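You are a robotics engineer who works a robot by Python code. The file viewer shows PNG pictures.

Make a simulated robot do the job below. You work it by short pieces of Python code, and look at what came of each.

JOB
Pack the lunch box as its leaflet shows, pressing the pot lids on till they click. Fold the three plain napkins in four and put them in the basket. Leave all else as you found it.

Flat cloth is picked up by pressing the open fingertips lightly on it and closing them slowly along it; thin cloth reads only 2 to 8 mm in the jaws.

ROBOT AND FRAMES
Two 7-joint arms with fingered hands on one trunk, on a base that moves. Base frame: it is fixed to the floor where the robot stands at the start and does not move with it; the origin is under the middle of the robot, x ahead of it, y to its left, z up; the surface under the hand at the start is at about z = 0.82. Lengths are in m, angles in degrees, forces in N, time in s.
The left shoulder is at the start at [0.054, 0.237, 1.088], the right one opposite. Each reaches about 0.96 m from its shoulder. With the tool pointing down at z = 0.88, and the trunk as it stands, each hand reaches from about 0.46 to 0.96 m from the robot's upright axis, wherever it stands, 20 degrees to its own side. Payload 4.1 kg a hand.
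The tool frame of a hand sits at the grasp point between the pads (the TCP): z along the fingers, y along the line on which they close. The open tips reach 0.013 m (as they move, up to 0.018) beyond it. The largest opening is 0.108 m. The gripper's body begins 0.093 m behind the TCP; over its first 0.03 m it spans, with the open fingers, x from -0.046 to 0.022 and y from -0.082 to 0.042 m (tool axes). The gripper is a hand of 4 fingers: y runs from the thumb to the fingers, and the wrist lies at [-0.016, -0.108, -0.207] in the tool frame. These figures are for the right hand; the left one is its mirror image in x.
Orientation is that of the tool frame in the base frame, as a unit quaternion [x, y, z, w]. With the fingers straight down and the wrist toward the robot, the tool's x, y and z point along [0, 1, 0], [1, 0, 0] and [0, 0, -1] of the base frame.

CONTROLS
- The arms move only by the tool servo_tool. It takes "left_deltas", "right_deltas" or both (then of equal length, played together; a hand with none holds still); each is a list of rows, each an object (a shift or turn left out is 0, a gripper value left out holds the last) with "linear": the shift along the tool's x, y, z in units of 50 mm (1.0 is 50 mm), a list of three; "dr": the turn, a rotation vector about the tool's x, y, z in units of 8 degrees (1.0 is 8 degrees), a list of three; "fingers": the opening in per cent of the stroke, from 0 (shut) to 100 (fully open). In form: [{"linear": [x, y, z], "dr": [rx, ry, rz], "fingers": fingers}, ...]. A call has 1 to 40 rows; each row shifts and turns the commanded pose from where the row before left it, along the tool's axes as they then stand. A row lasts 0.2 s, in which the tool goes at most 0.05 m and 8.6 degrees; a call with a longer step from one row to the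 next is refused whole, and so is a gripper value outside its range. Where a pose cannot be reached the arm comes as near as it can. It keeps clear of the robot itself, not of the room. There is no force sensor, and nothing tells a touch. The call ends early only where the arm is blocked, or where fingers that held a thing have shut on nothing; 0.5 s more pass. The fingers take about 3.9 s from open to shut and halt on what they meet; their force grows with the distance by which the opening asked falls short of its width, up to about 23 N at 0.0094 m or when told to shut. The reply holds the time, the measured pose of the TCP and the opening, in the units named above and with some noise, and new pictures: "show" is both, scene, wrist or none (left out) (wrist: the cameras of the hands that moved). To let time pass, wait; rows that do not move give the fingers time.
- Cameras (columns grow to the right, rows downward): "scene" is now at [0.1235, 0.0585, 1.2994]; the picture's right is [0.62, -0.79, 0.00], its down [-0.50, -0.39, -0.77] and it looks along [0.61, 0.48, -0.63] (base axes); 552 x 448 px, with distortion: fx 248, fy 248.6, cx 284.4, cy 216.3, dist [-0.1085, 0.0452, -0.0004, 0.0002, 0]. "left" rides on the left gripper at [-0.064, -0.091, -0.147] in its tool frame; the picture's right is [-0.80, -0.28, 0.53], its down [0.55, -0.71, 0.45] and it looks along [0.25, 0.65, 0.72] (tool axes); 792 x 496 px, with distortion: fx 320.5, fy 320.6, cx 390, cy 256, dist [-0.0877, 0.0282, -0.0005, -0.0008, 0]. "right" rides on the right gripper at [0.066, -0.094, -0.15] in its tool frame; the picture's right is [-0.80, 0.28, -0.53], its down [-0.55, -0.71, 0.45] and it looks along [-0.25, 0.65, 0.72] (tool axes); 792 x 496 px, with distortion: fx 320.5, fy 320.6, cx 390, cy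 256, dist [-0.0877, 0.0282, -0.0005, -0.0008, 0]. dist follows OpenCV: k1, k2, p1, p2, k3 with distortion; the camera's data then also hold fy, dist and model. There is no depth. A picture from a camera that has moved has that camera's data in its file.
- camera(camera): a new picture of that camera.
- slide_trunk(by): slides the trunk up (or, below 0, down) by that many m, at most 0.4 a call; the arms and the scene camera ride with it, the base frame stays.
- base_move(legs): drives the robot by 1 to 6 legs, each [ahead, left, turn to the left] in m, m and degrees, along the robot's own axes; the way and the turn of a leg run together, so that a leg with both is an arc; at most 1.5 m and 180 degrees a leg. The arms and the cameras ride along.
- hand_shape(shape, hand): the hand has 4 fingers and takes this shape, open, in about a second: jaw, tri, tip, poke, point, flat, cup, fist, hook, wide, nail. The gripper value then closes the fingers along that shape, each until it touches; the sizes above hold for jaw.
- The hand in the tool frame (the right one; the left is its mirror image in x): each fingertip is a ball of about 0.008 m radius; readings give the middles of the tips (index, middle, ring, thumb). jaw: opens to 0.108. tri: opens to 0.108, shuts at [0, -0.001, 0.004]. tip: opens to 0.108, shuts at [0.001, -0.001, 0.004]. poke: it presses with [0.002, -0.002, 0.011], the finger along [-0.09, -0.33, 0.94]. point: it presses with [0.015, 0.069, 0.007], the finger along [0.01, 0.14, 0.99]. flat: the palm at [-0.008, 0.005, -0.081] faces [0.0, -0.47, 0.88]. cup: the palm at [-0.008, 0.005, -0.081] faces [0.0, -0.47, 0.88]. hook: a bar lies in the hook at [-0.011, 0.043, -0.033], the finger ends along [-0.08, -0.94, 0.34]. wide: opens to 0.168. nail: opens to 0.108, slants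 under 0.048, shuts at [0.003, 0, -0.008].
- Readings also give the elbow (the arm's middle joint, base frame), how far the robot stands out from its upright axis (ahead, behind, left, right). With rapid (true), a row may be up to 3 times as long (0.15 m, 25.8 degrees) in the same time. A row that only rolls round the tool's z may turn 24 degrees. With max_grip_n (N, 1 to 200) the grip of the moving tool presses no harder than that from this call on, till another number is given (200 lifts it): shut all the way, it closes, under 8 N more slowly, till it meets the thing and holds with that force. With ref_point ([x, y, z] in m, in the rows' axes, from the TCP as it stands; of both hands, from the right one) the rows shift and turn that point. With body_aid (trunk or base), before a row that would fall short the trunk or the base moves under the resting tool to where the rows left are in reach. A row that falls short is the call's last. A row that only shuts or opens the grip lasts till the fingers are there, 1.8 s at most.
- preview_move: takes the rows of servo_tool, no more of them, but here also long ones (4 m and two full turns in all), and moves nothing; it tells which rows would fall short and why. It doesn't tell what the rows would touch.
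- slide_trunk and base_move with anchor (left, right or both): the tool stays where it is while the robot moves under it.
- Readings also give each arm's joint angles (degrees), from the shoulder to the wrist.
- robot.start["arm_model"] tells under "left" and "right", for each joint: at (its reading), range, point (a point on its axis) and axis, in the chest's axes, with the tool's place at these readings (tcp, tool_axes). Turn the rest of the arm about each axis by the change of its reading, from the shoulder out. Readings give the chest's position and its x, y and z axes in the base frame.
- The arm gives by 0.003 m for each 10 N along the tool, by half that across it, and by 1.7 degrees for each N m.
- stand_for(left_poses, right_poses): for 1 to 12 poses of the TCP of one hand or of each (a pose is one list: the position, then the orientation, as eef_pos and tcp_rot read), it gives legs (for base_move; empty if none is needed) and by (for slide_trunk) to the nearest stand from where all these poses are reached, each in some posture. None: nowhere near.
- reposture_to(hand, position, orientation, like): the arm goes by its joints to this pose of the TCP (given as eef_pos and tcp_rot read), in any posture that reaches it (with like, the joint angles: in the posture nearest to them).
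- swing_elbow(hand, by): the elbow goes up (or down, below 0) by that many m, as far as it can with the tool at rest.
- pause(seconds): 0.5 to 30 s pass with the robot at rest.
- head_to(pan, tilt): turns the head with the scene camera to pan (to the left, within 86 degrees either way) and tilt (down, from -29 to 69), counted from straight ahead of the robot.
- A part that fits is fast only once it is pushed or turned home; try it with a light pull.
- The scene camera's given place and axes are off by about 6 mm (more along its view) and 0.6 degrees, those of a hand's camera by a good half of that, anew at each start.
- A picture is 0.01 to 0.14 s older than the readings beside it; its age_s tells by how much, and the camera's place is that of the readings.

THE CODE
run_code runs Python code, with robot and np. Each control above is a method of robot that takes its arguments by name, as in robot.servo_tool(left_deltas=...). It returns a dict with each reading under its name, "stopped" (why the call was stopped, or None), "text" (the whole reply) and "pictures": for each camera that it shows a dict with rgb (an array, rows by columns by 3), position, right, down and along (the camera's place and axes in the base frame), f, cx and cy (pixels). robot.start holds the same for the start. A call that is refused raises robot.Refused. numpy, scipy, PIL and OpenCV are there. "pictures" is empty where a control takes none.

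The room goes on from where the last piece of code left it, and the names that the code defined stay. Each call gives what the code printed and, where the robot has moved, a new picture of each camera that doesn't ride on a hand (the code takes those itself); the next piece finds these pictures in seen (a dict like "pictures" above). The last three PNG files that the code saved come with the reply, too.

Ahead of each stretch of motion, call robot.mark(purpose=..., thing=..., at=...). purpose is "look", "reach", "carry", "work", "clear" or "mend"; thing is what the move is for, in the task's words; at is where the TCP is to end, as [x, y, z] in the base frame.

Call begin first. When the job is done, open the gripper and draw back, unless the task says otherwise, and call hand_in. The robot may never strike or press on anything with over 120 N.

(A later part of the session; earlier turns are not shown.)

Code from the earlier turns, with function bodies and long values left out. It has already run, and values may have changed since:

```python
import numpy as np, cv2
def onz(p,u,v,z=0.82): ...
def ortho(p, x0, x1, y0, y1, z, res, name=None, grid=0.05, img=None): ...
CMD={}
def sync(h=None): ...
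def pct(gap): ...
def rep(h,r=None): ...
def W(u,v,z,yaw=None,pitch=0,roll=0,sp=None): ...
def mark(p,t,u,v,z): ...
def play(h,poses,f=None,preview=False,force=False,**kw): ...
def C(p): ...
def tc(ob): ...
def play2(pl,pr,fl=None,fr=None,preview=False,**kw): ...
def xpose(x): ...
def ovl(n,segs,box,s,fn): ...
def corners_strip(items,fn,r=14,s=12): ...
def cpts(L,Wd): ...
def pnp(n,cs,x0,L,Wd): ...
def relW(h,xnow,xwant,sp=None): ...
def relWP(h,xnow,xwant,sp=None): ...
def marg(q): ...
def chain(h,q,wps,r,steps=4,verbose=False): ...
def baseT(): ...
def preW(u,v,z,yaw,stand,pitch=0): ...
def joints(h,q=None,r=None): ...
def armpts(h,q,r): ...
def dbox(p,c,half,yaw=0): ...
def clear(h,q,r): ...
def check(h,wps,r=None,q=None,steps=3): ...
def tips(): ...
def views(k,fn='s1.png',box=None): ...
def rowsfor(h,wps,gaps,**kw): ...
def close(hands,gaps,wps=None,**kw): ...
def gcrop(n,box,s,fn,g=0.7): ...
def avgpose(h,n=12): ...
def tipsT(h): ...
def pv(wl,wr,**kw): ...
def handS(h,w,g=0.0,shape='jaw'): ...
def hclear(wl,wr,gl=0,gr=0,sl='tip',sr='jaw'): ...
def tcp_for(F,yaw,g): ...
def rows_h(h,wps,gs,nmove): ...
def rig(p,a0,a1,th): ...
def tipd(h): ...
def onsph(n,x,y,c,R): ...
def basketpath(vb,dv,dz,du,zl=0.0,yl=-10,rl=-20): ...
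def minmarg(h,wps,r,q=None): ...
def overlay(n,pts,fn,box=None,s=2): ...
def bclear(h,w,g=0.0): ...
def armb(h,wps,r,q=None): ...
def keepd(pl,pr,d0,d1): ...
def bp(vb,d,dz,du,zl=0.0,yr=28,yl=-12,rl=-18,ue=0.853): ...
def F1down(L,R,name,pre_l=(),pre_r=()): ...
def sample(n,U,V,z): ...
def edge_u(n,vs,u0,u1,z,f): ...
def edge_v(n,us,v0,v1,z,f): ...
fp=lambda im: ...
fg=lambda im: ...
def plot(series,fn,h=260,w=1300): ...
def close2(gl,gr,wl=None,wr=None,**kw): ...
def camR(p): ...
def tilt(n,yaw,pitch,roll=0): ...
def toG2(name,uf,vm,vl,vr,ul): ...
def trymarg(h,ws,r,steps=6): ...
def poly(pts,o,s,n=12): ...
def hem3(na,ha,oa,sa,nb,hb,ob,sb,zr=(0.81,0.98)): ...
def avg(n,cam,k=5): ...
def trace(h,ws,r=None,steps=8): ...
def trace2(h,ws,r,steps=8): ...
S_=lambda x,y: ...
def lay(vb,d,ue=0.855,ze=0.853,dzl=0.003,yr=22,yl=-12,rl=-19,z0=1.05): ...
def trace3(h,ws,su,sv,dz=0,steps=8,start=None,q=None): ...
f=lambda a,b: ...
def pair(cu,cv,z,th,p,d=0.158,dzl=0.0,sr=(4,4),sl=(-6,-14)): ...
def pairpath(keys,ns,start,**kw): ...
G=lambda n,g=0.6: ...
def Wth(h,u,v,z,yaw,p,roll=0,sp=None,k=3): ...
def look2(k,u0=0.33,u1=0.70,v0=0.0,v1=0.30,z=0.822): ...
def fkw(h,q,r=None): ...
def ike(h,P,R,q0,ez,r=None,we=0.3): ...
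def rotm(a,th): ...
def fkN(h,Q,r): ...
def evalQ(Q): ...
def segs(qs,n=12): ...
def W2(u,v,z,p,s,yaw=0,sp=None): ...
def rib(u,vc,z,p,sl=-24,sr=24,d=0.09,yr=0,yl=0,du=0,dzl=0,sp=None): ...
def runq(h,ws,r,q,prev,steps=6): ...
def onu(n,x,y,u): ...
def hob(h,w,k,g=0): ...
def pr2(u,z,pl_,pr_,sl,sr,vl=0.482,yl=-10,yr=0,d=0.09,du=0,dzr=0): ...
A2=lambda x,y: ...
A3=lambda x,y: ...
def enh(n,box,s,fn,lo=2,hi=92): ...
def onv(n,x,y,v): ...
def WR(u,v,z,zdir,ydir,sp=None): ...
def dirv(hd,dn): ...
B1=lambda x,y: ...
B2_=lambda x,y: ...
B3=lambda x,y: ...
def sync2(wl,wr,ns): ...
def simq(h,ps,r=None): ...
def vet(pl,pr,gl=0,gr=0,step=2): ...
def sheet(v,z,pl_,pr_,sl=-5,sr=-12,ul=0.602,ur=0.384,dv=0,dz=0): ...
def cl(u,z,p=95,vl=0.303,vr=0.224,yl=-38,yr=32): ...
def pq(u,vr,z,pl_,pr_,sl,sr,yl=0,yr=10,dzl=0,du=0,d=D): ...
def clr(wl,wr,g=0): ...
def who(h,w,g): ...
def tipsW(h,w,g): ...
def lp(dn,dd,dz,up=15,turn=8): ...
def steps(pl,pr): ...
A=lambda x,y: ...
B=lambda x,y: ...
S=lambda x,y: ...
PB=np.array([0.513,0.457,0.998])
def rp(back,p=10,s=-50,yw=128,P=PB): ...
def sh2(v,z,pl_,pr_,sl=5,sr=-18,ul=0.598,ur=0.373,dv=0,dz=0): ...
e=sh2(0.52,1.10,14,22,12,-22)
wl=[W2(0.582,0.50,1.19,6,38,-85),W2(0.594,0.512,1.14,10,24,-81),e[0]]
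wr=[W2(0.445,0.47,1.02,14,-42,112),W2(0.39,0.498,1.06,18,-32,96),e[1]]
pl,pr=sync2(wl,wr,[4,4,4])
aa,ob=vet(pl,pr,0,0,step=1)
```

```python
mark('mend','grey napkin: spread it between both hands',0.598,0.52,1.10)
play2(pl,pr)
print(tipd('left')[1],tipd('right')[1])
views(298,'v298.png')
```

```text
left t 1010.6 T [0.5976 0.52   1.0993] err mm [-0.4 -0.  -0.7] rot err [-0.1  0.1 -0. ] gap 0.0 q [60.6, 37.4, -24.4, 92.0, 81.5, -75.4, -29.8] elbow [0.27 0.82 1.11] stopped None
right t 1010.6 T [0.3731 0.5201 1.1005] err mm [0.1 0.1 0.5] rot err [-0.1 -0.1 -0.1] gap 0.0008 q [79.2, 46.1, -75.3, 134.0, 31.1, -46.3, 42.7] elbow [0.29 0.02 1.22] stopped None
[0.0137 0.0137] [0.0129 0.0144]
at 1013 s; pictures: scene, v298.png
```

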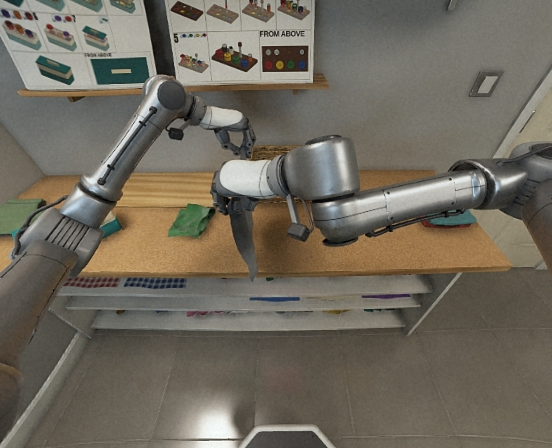

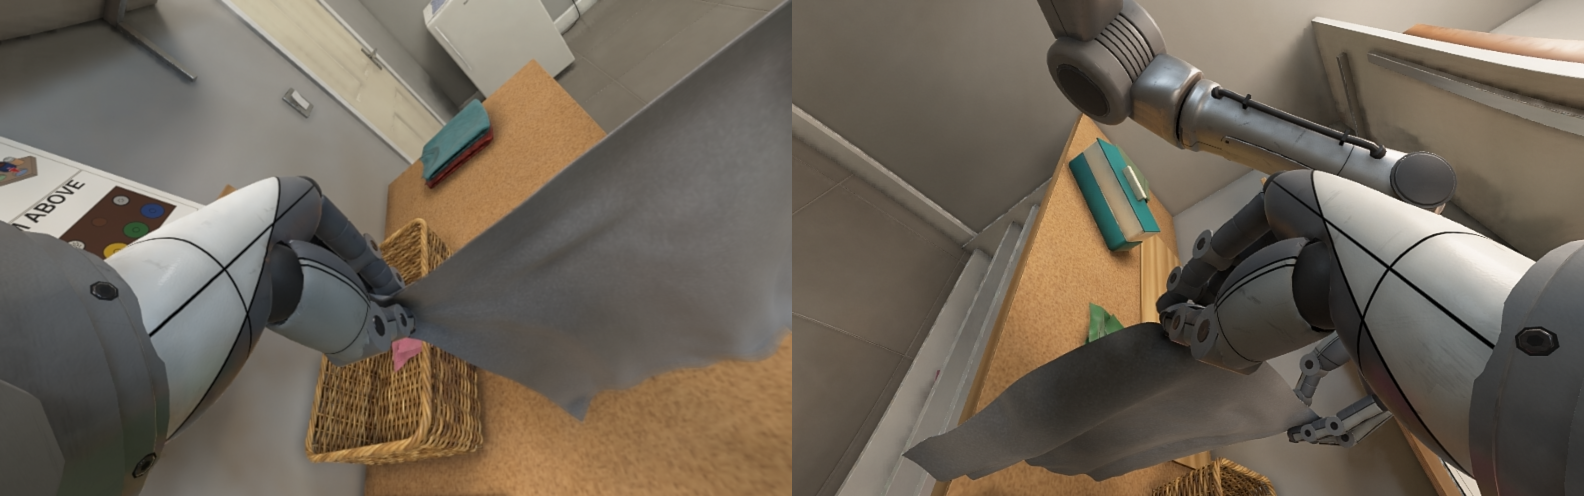

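```python
tc([('b298',112,454),('s298',252,281)]); tc([('a298',583,420),('b298',288,478)])
sync()
K=[sh2(0.515,1.076,14,22,12,-20),sh2(0.46,1.058,14,24,10,-18),sh2(0.405,1.043,14,26,9,-16),sh2(0.355,1.008,15,28,8,-14),sh2(0.31,0.963,16,29,8,-13),sh2(0.275,0.933,17,28,8,-12)]
pl,pr=sync2([k[0] for k in K],[k[1] for k in K],[2,3,3,3,3,3]); aa,ob=vet(pl,pr,0,0,step=1); print(steps(pl,pr))
play2(pl,pr,preview=True);
```

```text
[0.3533 0.5004 0.8642] [array([-2.8,  2.4]), array([-0.6, -0.4])]
[0.5972 0.525  0.8068] [array([9.8, 6.3]), array([5.2, 6.1])]
marg 34 7 err 0.0 0.0 arm-arm 0.099 {'basket': 0.058} d 0.225 0.225 qL [ 60.  11. -39.  72.  65. -56. -29.] qR [ 59.  78. -92. 127.  30.   7.  23.]
[(np.float64(0.022), np.float64(0.7)), (np.float64(0.022), np.float64(1.1))]
['every row is in reach', 'left fingertips at the last pose, as now bent (base frame): [[0.546, 0.356, 0.93], [0.558, 0.369, 0.932], [0.572, 0.379, 0.937], [0.545, 0.37, 0.931]]']
at 1013 s; pictures: scene
```

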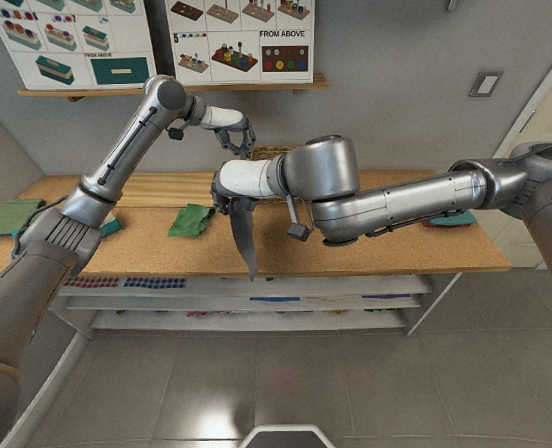

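```python
K=[sh2(0.518,1.068,14,22,12,-20),sh2(0.46,1.051,14,24,10,-18),sh2(0.405,1.035,14,26,9,-16),sh2(0.355,1.0,15,28,8,-14),sh2(0.31,0.955,16,29,8,-13),sh2(0.28,0.928,17,28,8,-12)]
pl,pr=sync2([k[0] for k in K],[k[1] for k in K],[2,3,3,3,3,2])
mark('work','grey napkin: lay its lower half',0.598,0.28,0.928)
play2(pl,pr)
print(tipd('left')[1],tipd('right')[1])
views(299,'v299.png'); avg('s299','scene',4)
ortho(C('s299'),0.30,0.72,0.18,0.55,0.82,0.0006,'s3.png',0.05,img=G('s299'));
```

```text
left t 1017.0 T [0.5993 0.2797 0.9276] err mm [ 1.3 -0.3 -0.4] rot err [ 0.3 -0.1  0.2] gap 0.0 q [59.5, 10.9, -39.5, 72.5, 64.5, -55.5, -29.3] elbow [0.28 0.65 1.03] stopped None
right t 1017.0 T [0.3728 0.2798 0.9277] err mm [-0.2 -0.2 -0.3] rot err [-0.2  0.3  0.1] gap 0.0 q [58.7, 77.4, -91.6, 127.3, 33.0, 5.5, 19.9] elbow [ 0.13 -0.15  1.2 ] stopped None
[0.0137 0.0137] [0.0118 0.0143]
at 1017 s; pictures: scene, v299.png, s3.png
```

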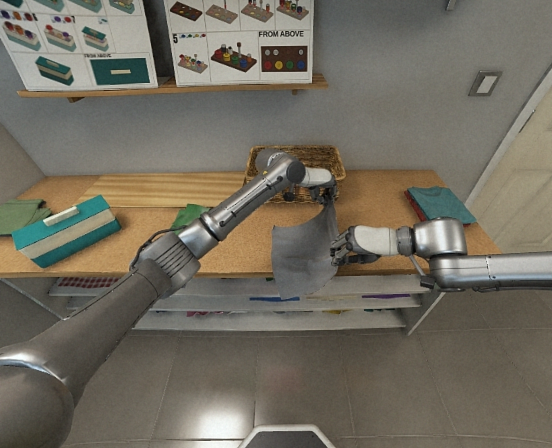

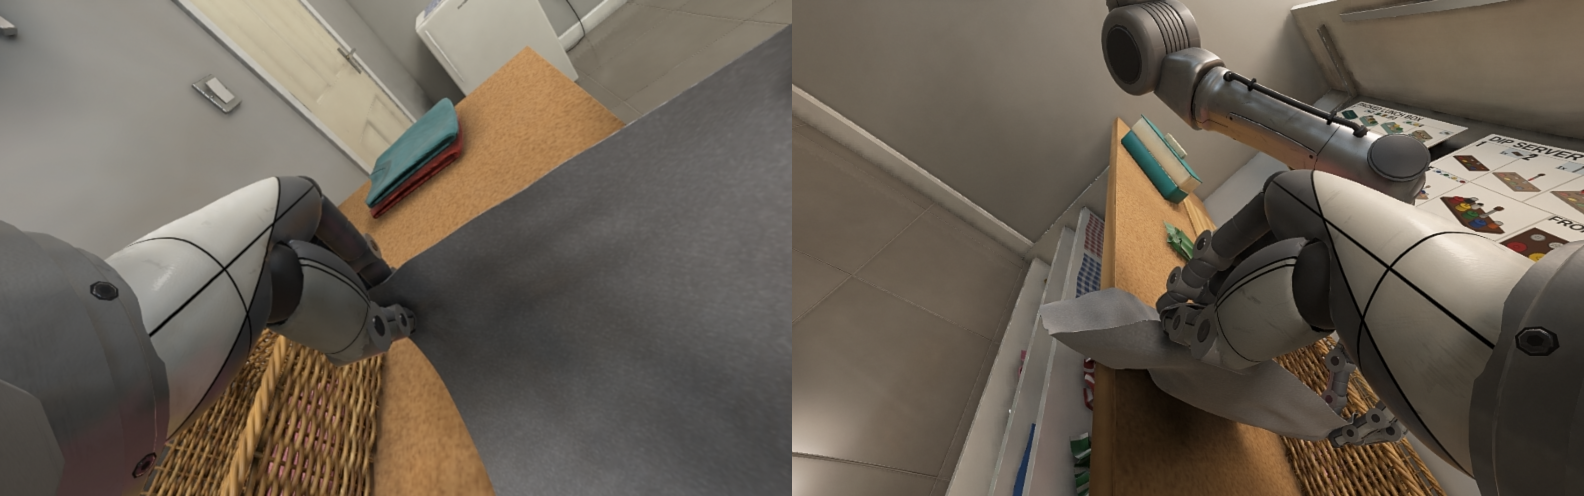

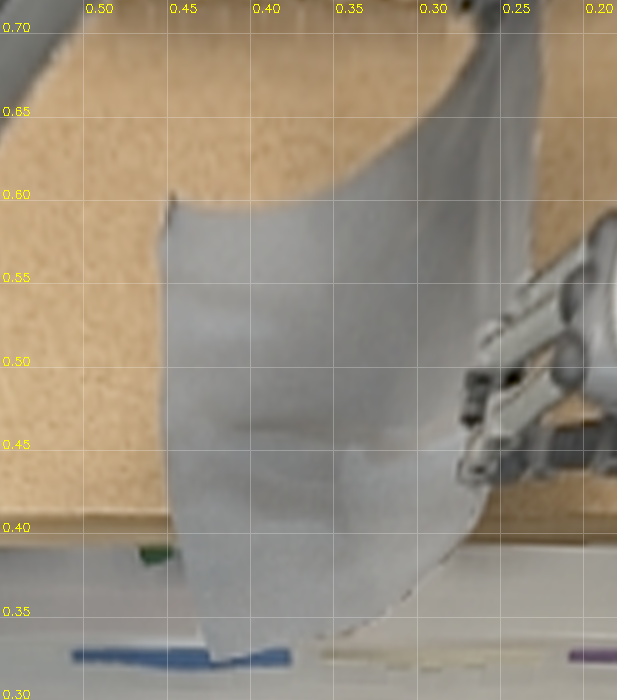

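```python
avg('s299','scene',10); gcrop('s299',(262,212,302,246),28,'s1.png',0.8); gcrop('b299',(230,260,480,440),5,'s2.png',0.6)
```

```text
at 1017 s; pictures: s1.png, s2.png
```

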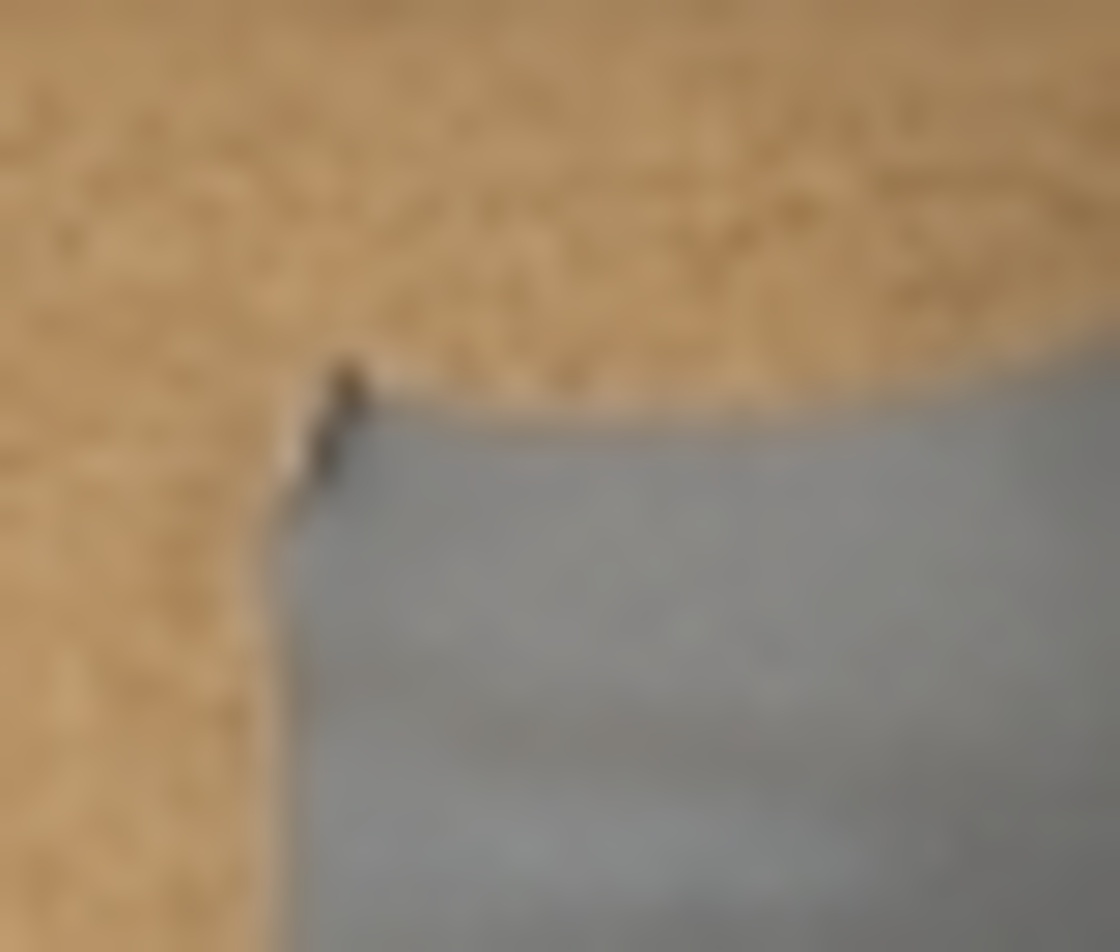

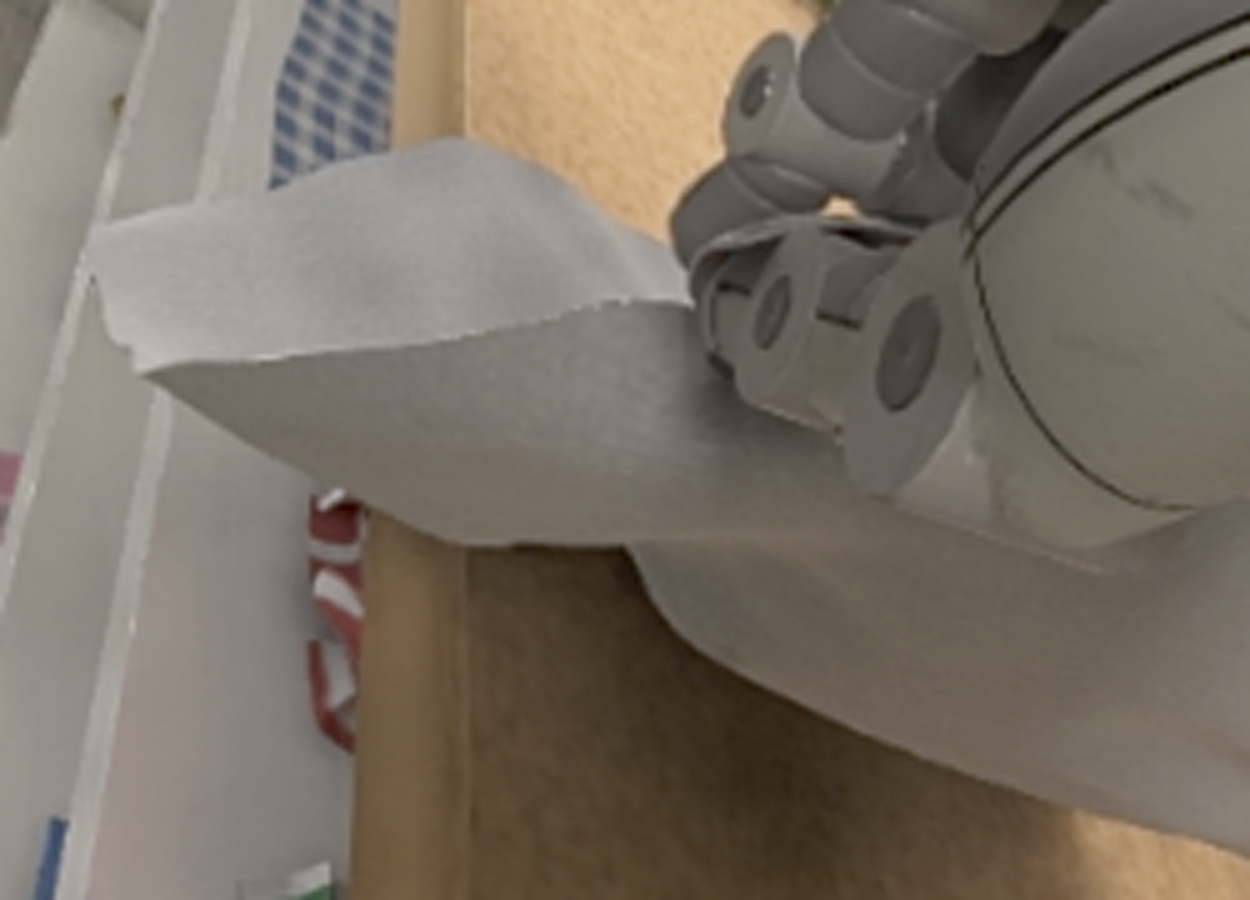

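```python
K=[sh2(0.238,0.926,17,30,10,-12,ul=0.594,ur=0.369)]
pl,pr=sync2([k[0] for k in K],[k[1] for k in K],[4]); aa,ob=vet(pl,pr,0,0,step=1)
mark('work','grey napkin: lay its lower half',0.594,0.238,0.926)
play2(pl,pr)
print(tipd('left')[1],tipd('right')[1])
views(300,'v300.png'); avg('s300','scene',8)
ortho(C('s300'),0.30,0.72,0.18,0.55,0.82,0.0006,'s3.png',0.05,img=G('s300')); gcrop('s300',(268,212,308,246),28,'s1.png',0.8)
```

```text
marg 30 17 err 0.0 0.0 arm-arm 0.108 {'table': 0.093, 'basket': 0.059} d 0.225 0.225 qL [ 61.   7. -41.  70.  61. -53. -27.] qR [ 60.  82. -96. 125.  31.  15.  20.]
left t 1018.5 T [0.5958 0.2374 0.9252] err mm [ 1.8 -0.6 -0.8] rot err [ 0.1 -0.1  0.2] gap 0.0 q [60.9, 6.6, -41.4, 69.4, 60.0, -52.6, -27.1] elbow [0.28 0.62 1.04] stopped None
right t 1018.5 T [0.3684 0.2382 0.9258] err mm [-0.6  0.2 -0.2] rot err [-0.4  0.5  0.1] gap 0.0 q [60.8, 82.2, -97.7, 124.8, 31.1, 15.4, 20.3] elbow [ 0.11 -0.16  1.22] stopped None
[0.0137 0.0137] [0.0117 0.0143]
at 1019 s; pictures: scene, v300.png, s3.png, s1.png
```

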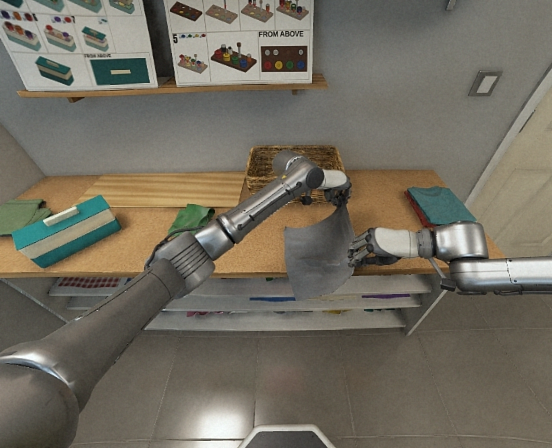

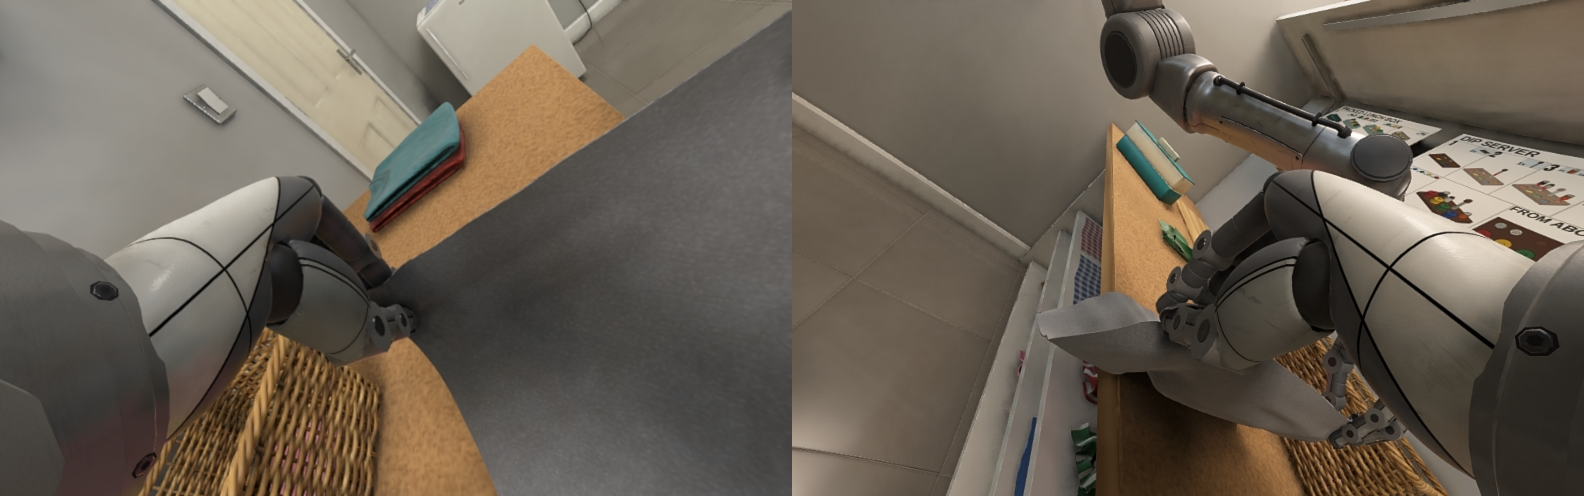

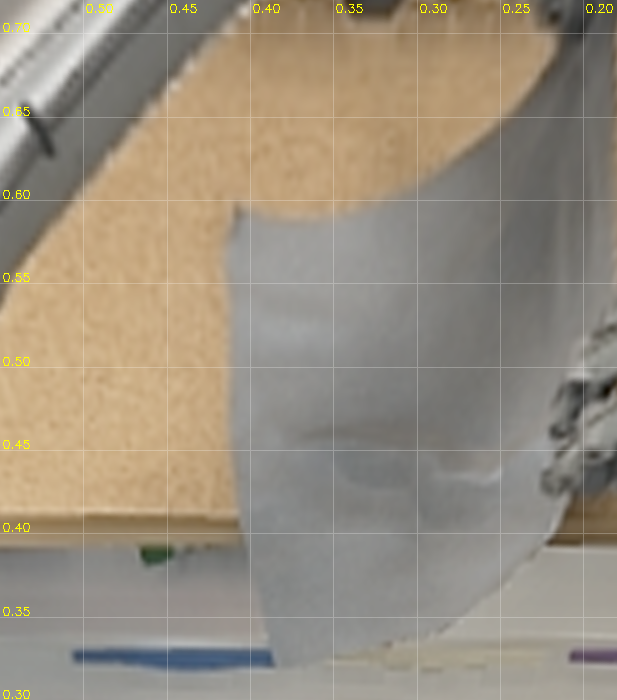

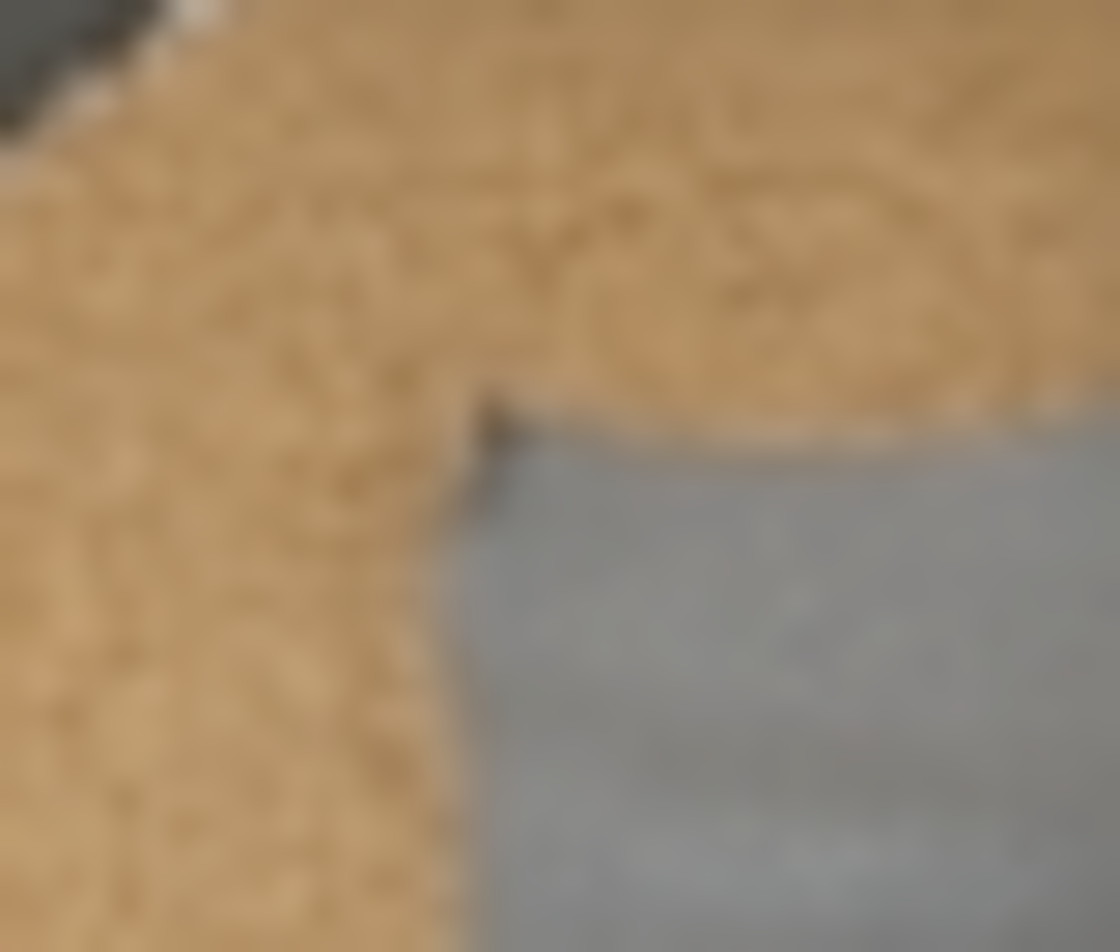

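```python
K=[sh2(0.283,0.932,18,26,7,-12,ul=0.586,ur=0.361),sh2(0.32,0.897,21,16,2,-12,ul=0.58,ur=0.355),sh2(0.356,0.861,25,6,-2,-12,ul=0.578,ur=0.353)]
pl,pr=sync2([k[0] for k in K],[k[1] for k in K],[3,3,3]); aa,ob=vet(pl,pr,0,0,step=1)
assert aa>0.03 and min(ob.values())>0.015
mark('work','grey napkin: fold in half',0.578,0.356,0.861)
play2(pl,pr)
print(tipd('left')[1],tipd('right')[1])
views(301,'v301.png'); avg('s301','scene',4)
ortho(C('s301'),0.30,0.72,0.18,0.55,0.825,0.0006,'s3.png',0.05,img=G('s301'));
```

```text
marg 32 13 err 0.0 0.0 arm-arm 0.109 {'table': 0.027, 'basket': 0.065} d 0.225 0.225 qL [ 50.  16. -31.  70.  84. -58. -48.] qR [ 65.  59. -95. 129.  31. -30.  26.]
left t 1021.4 T [0.5793 0.3561 0.8606] err mm [ 1.3  0.1 -0.4] rot err [0.3 0.  0.2] gap 0.0 q [50.2, 15.8, -31.7, 70.4, 83.2, -58.1, -47.1] elbow [0.25 0.7  0.99] stopped None
right t 1021.4 T [0.3525 0.3558 0.8613] err mm [-0.5 -0.2  0.3] rot err [-0.   0.2  0.1] gap 0.0 q [65.0, 59.7, -95.3, 129.9, 30.7, -29.2, 25.7] elbow [ 0.22 -0.08  1.16] stopped None
[0.0138 0.0137] [0.0121 0.0142]
at 1022 s; pictures: scene, v301.png, s3.png
```

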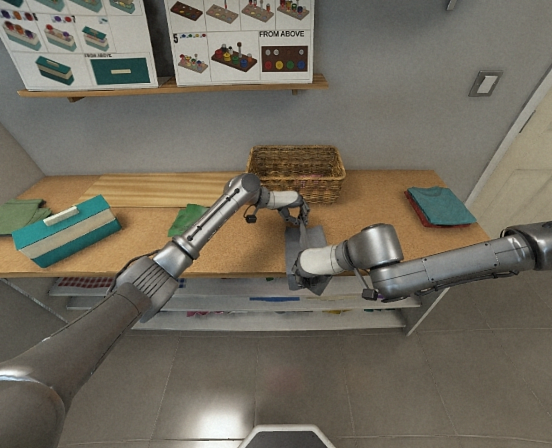

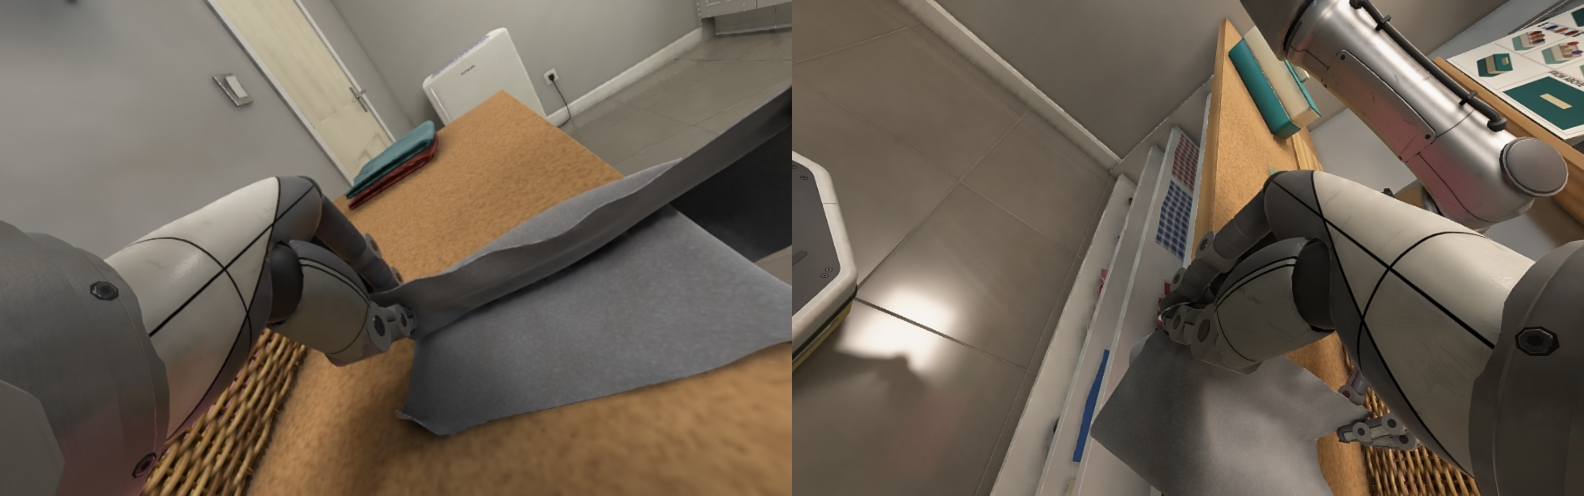

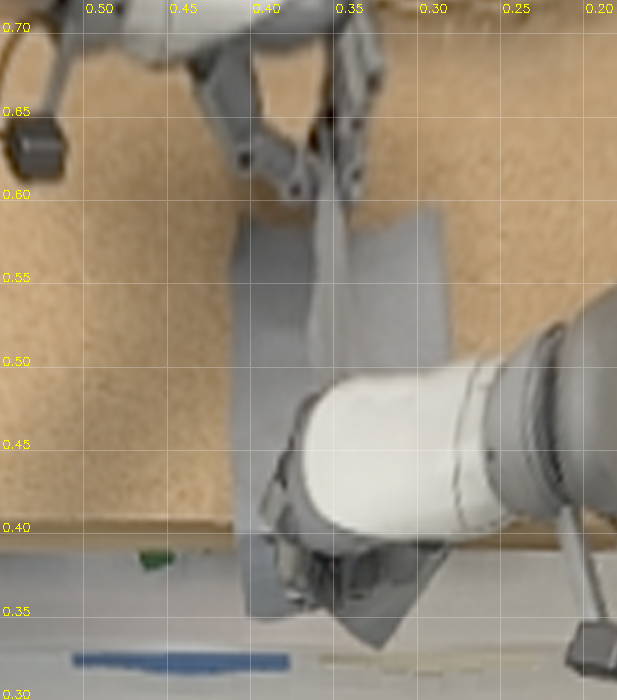

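```python
avg('a301','left',4); avg('b301','right',4)
gcrop('a301',(340,80,792,460),3,'s1.png',0.55); gcrop('b301',(270,280,640,496),3.8,'s2.png',0.55)
for p in [(442,435),(520,415),(620,393),(720,365),(790,340)]: print('bottom hem',onz(C('a301'),*p,0.82).round(3))
print('corner',[onz(C('a301'),396,411,z).round(3) for z in (0.825,0.835,0.845)])
for p in [(440,276),(500,250),(560,232),(620,196),(700,148),(780,95)]: print('top hem',[onv(C('a301'),*p,v).round(3) for v in (0.357,0.37)])
```

```text
bottom hem [0.569 0.409 0.82 ]
bottom hem [0.529 0.408 0.82 ]
bottom hem [0.487 0.409 0.82 ]
bottom hem [0.452 0.408 0.82 ]
bottom hem [0.431 0.404 0.82 ]
corner [array([0.597, 0.392, 0.825]), array([0.589, 0.399, 0.835]), array([0.581, 0.407, 0.845])]
top hem [array([0.539, 0.357, 0.872]), array([0.534, 0.37 , 0.88 ])]
top hem [array([0.505, 0.357, 0.871]), array([0.503, 0.37 , 0.879])]
top hem [array([0.476, 0.357, 0.866]), array([0.477, 0.37 , 0.875])]
top hem [array([0.447, 0.357, 0.87 ]), array([0.451, 0.37 , 0.878])]
top hem [array([0.415, 0.357, 0.874]), array([0.421, 0.37 , 0.883])]
top hem [array([0.391, 0.357, 0.881]), array([0.399, 0.37 , 0.888])]
at 1022 s; pictures: s1.png, s2.png
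```

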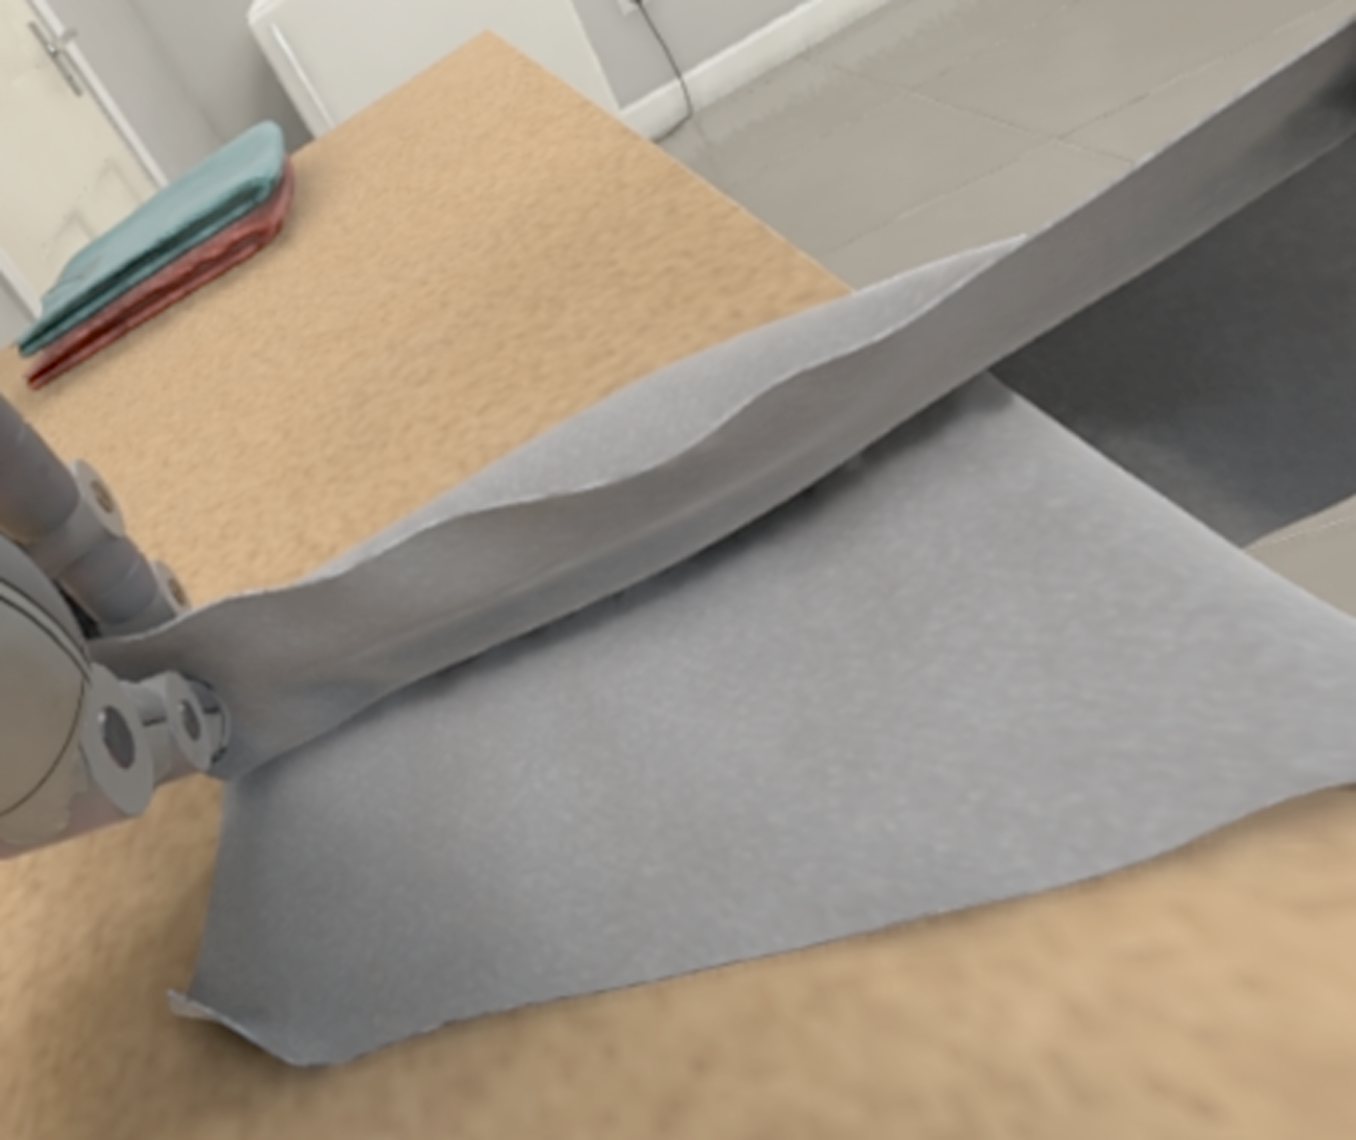

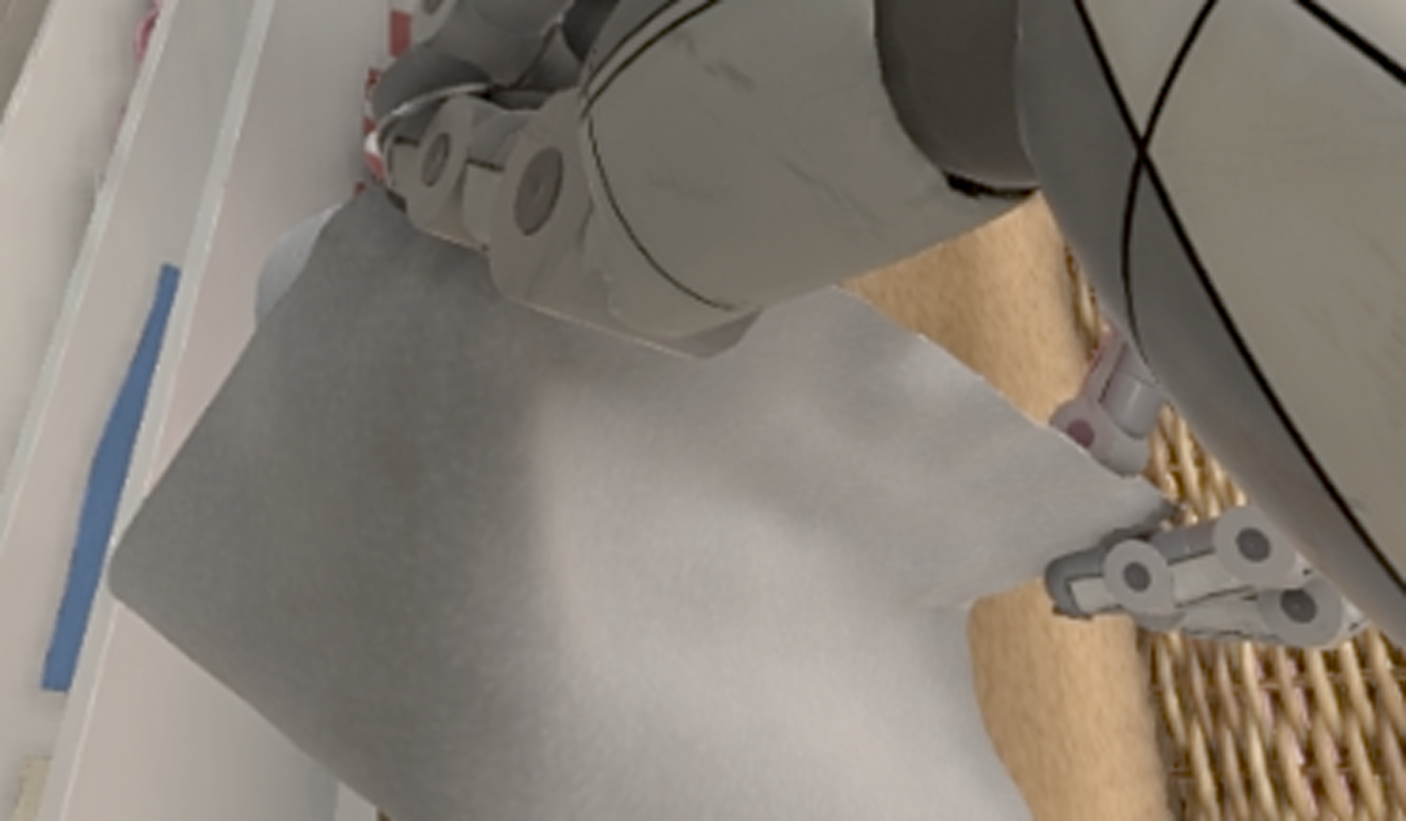

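```python
K=[sh2(0.370,0.848,30,2,-4,-12,ul=0.578,ur=0.353,dz=0.001),sh2(0.381,0.836,33,-2,-5,-12,ul=0.578,ur=0.353,dz=0.005)]
pl,pr=sync2([k[0] for k in K],[k[1] for k in K],[2,2]); aa,ob=vet(pl,pr,0,0,step=1)
mark('work','grey napkin: fold in half',0.578,0.381,0.841)
play2(pl,pr)
K=[sh2(0.391,0.838,27,-3,-5,-12,ul=0.578,ur=0.353,dz=0.009),sh2(0.407,0.840,18,-3,-5,-12,ul=0.579,ur=0.352,dz=0.009),sh2(0.422,0.848,14,-3,-5,-12,ul=0.58,ur=0.35,dz=0.006),sh2(0.43,0.895,16,2,-5,-12,ul=0.58,ur=0.345)]
pl,pr=sync2([k[0] for k in K],[k[1] for k in K],[3,4,2,2])
gs=[0.006,0.014,0.022,0.029,0.036,0.043,0.05,0.052,0.052,0.052,0.052]
print([hob('left',a,'table',g_) for a,g_ in zip(pl,gs)],[hob('right',a,'table',g_) for a,g_ in zip(pr,gs)]); vet(pl,pr)
mark('clear','grey napkin',0.58,0.43,0.895)
play2(pl,pr,[pct(g) for g in gs],[pct(g) for g in gs])
views(302,'v302.png'); avg('a302','left',3); avg('s302','scene',3)
ortho(C('a302'),0.34,0.64,0.23,0.47,0.824,0.0004,'s1.png',0.05,img=G('a302'));
```

```text
marg 38 15 err 0.0 0.0 arm-arm 0.131 {'table': 0.006, 'basket': 0.072} d 0.225 0.225 qL [ 48.  15. -24.  63.  94. -61. -62.] qR [ 69.  51. -98. 127.  34. -39.  27.]
left t 1023.3 T [0.5796 0.3809 0.8403] err mm [ 1.6 -0.1 -0.7] rot err [0.4 0.  0. ] gap 0.0 q [47.9, 15.4, -25.0, 63.2, 93.9, -61.1, -61.3] elbow [0.24 0.7  0.98] stopped None
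right t 1023.3 T [0.3521 0.3816 0.836 ] err mm [-0.9  0.6  0. ] rot err [-0.2  0.3 -0. ] gap 0.0 q [68.9, 51.2, -98.1, 127.2, 33.9, -38.9, 27.2] elbow [ 0.25 -0.03  1.16] stopped None
[0.007, 0.008, 0.008, 0.008, 0.007, 0.008, 0.008, 0.011, 0.015, 0.029, 0.055] [0.031, 0.03, 0.03, 0.03, 0.03, 0.03, 0.03, 0.032, 0.037, 0.052, 0.08]
marg 39 14 err 0.0 0.0 arm-arm 0.13 {'table': 0.009, 'basket': 0.064} d 0.225 0.235 qL [ 54.  23. -32.  73.  85. -69. -41.] qR [ 73.  48. -94. 130.  36. -42.  32.]
left t 1026.7 T [0.581  0.4305 0.8945] err mm [ 1.   0.5 -0.5] rot err [-0.1  0.   0.1] gap 0.0499 q [53.5, 23.0, -31.4, 73.2, 84.7, -68.8, -40.9] elbow [0.27 0.74 1.03] stopped None
right t 1026.7 T [0.3444 0.4307 0.8951] err mm [-0.6  0.7  0.1] rot err [-0.3  0.   0. ] gap 0.0506 q [73.0, 48.6, -94.0, 130.9, 35.4, -42.3, 32.5] elbow [ 0.27 -0.01  1.18] stopped None
at 1027 s; pictures: scene, v302.png, s1.png
```

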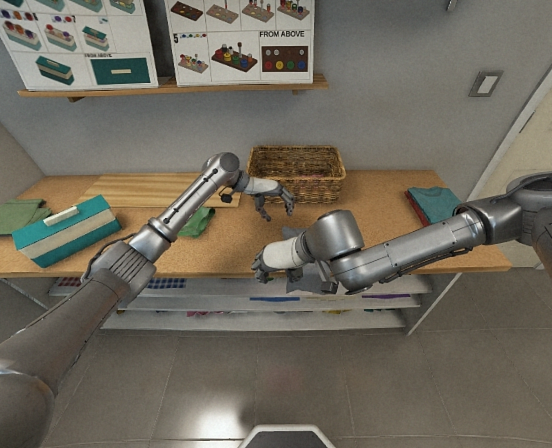

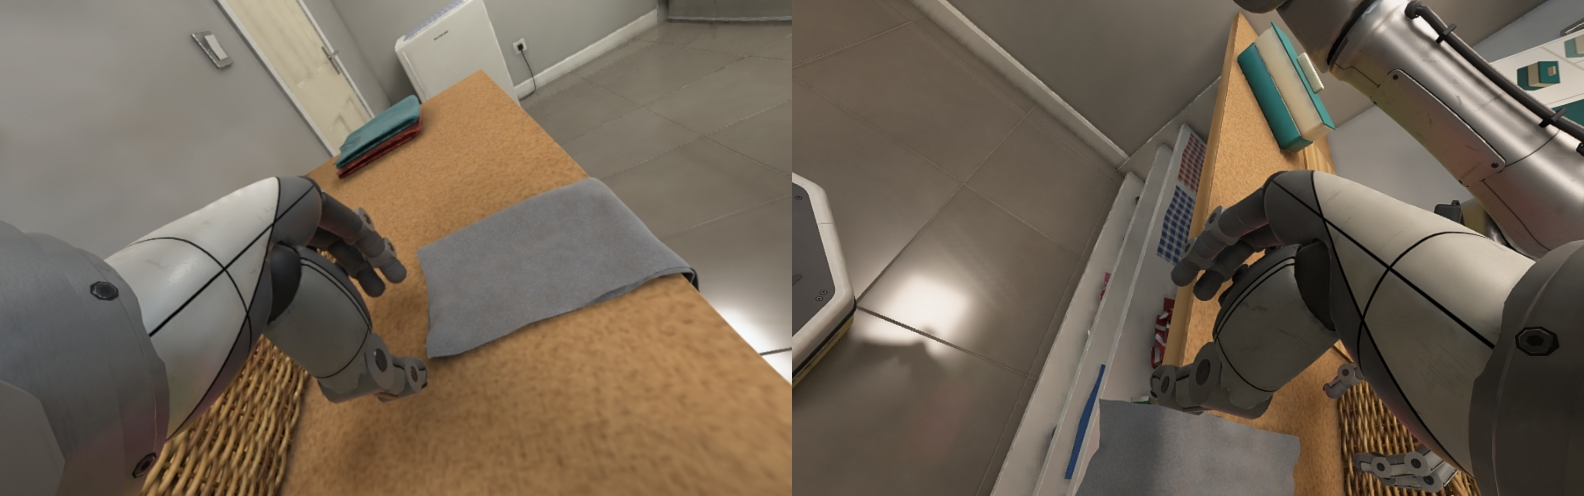

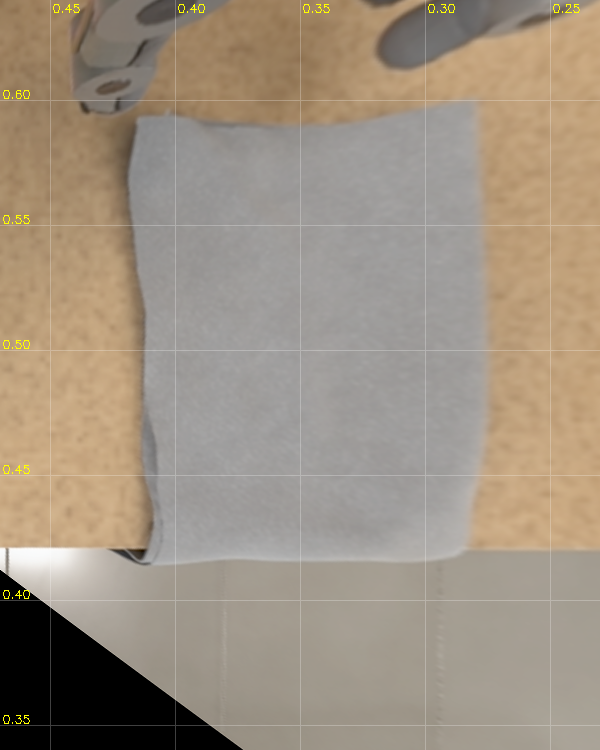

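```python
sync()
wr=[W(0.335,0.34,0.88,62,10),W(0.33,0.27,0.845,32,33),W(0.33,0.255,0.81,24,68),W(0.35,0.265,0.785,32,95)]
wl=[W(0.515,0.47,0.915,-62,22),W(0.415,0.49,0.895,-48,42),W(0.34,0.465,0.84,-42,70),W(0.35,0.435,0.785,-38,95)]
pl,pr=sync2(wl,wr,[4,6,6,5])
vet(pl,pr,0.09,0.09,step=1); print(steps(pl,pr))
QL,_=simq('left',pl);QR,_=simq('right',pr)
for a,b in list(zip(QL,QR))[::2]: print(a.round(),b.round())
g=list(np.linspace(pct(0.052),pct(0.106),len(pl)))
play2(pl,pr,g,g,preview=True);
```

```text
marg 16 9 err 0.0 0.0 arm-arm 0.121 {'table': 0.038, 'basket': 0.072} d 0.17 0.241 qL [  8.  21. -63.  79.  34.  70. -20.] qR [ -8.   2. -10.  70. -19.  74.  23.]
[(np.float64(0.022), np.float64(5.1)), (np.float64(0.027), np.float64(6.3))]
[ 48.  26. -30.  84.  80. -66. -34.] [ 69.  53. -92. 132.  33. -41.  35.]
[ 39.  29. -28. 101.  68. -61. -20.] [ 60.  61. -88. 134.  29. -37.  41.]
[ 29.  29. -26. 112.  57. -58. -13.] [ 46.  65. -80. 135.  17. -35.  49.]
[ 19.  27. -24. 120.  50. -52. -11.] [ 27.  65. -68. 134.  -2. -34.  57.]
[  9.  24. -22. 126.  44. -46. -12.] [  9.  59. -56. 131. -19. -33.  63.]
[  0.  22. -23. 128.  43. -35. -18.] [ -6.  47. -42. 125. -35. -22.  65.]
[ -7.  25. -28. 127.  48. -17. -28.] [-19.  26. -26. 116. -42.   1.  56.]
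[ -6.  32. -41. 122.  50.   9. -31.] [-24.  10. -16. 107. -38.  22.  41.]
[ -1.  33. -53. 111.  44.  32. -27.] [-22.   3. -11.  97. -31.  40.  32.]
[  3.  29. -59.  97.  38.  51. -23.] [-16.   2. -10.  85. -24.  57.  27.]
[  8.  21. -63.  79.  34.  70. -20.] [ -8.   2. -10.  70. -19.  74.  23.]
['every row is in reach', 'left fingertips at the last pose, as now bent (base frame): [[0.272, 0.478, 0.818], [0.281, 0.494, 0.818], [0.286, 0.511, 0.818], [0.283, 0.486, 0.751]]']
at 1027 s; pictures: scene
```

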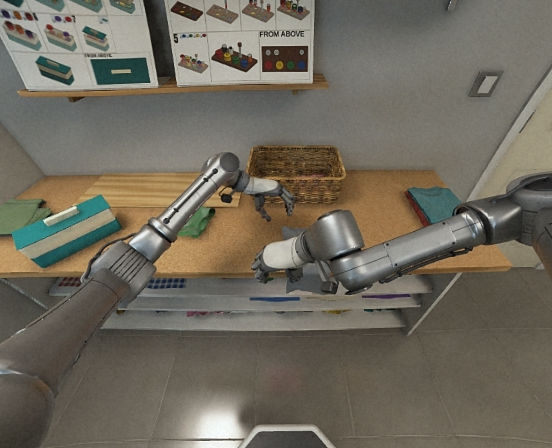

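```python
views(303,'s1.png')
gcrop('s303',(100,100,480,448),2.5,'s2.png',0.7)
rep('left');rep('right'); print(baseT())
```

```text
left t 1026.7 T [0.581  0.4305 0.8945] err mm [0. 0. 0.] rot err [0. 0. 0.] gap 0.0499 q [53.5, 23.0, -31.4, 73.2, 84.7, -68.8, -40.9] elbow [0.27 0.74 1.03] stopped None
right t 1026.7 T [0.3444 0.4307 0.8951] err mm [0. 0. 0.] rot err [0. 0. 0.] gap 0.0506 q [73.0, 48.6, -94.0, 130.9, 35.4, -42.3, 32.5] elbow [ 0.27 -0.01  1.18] stopped None
(np.float64(-0.1437599962370506), np.float64(0.4209654540243453), -0.10000000000000142)
at 1027 s; pictures: s1.png, s2.png
```

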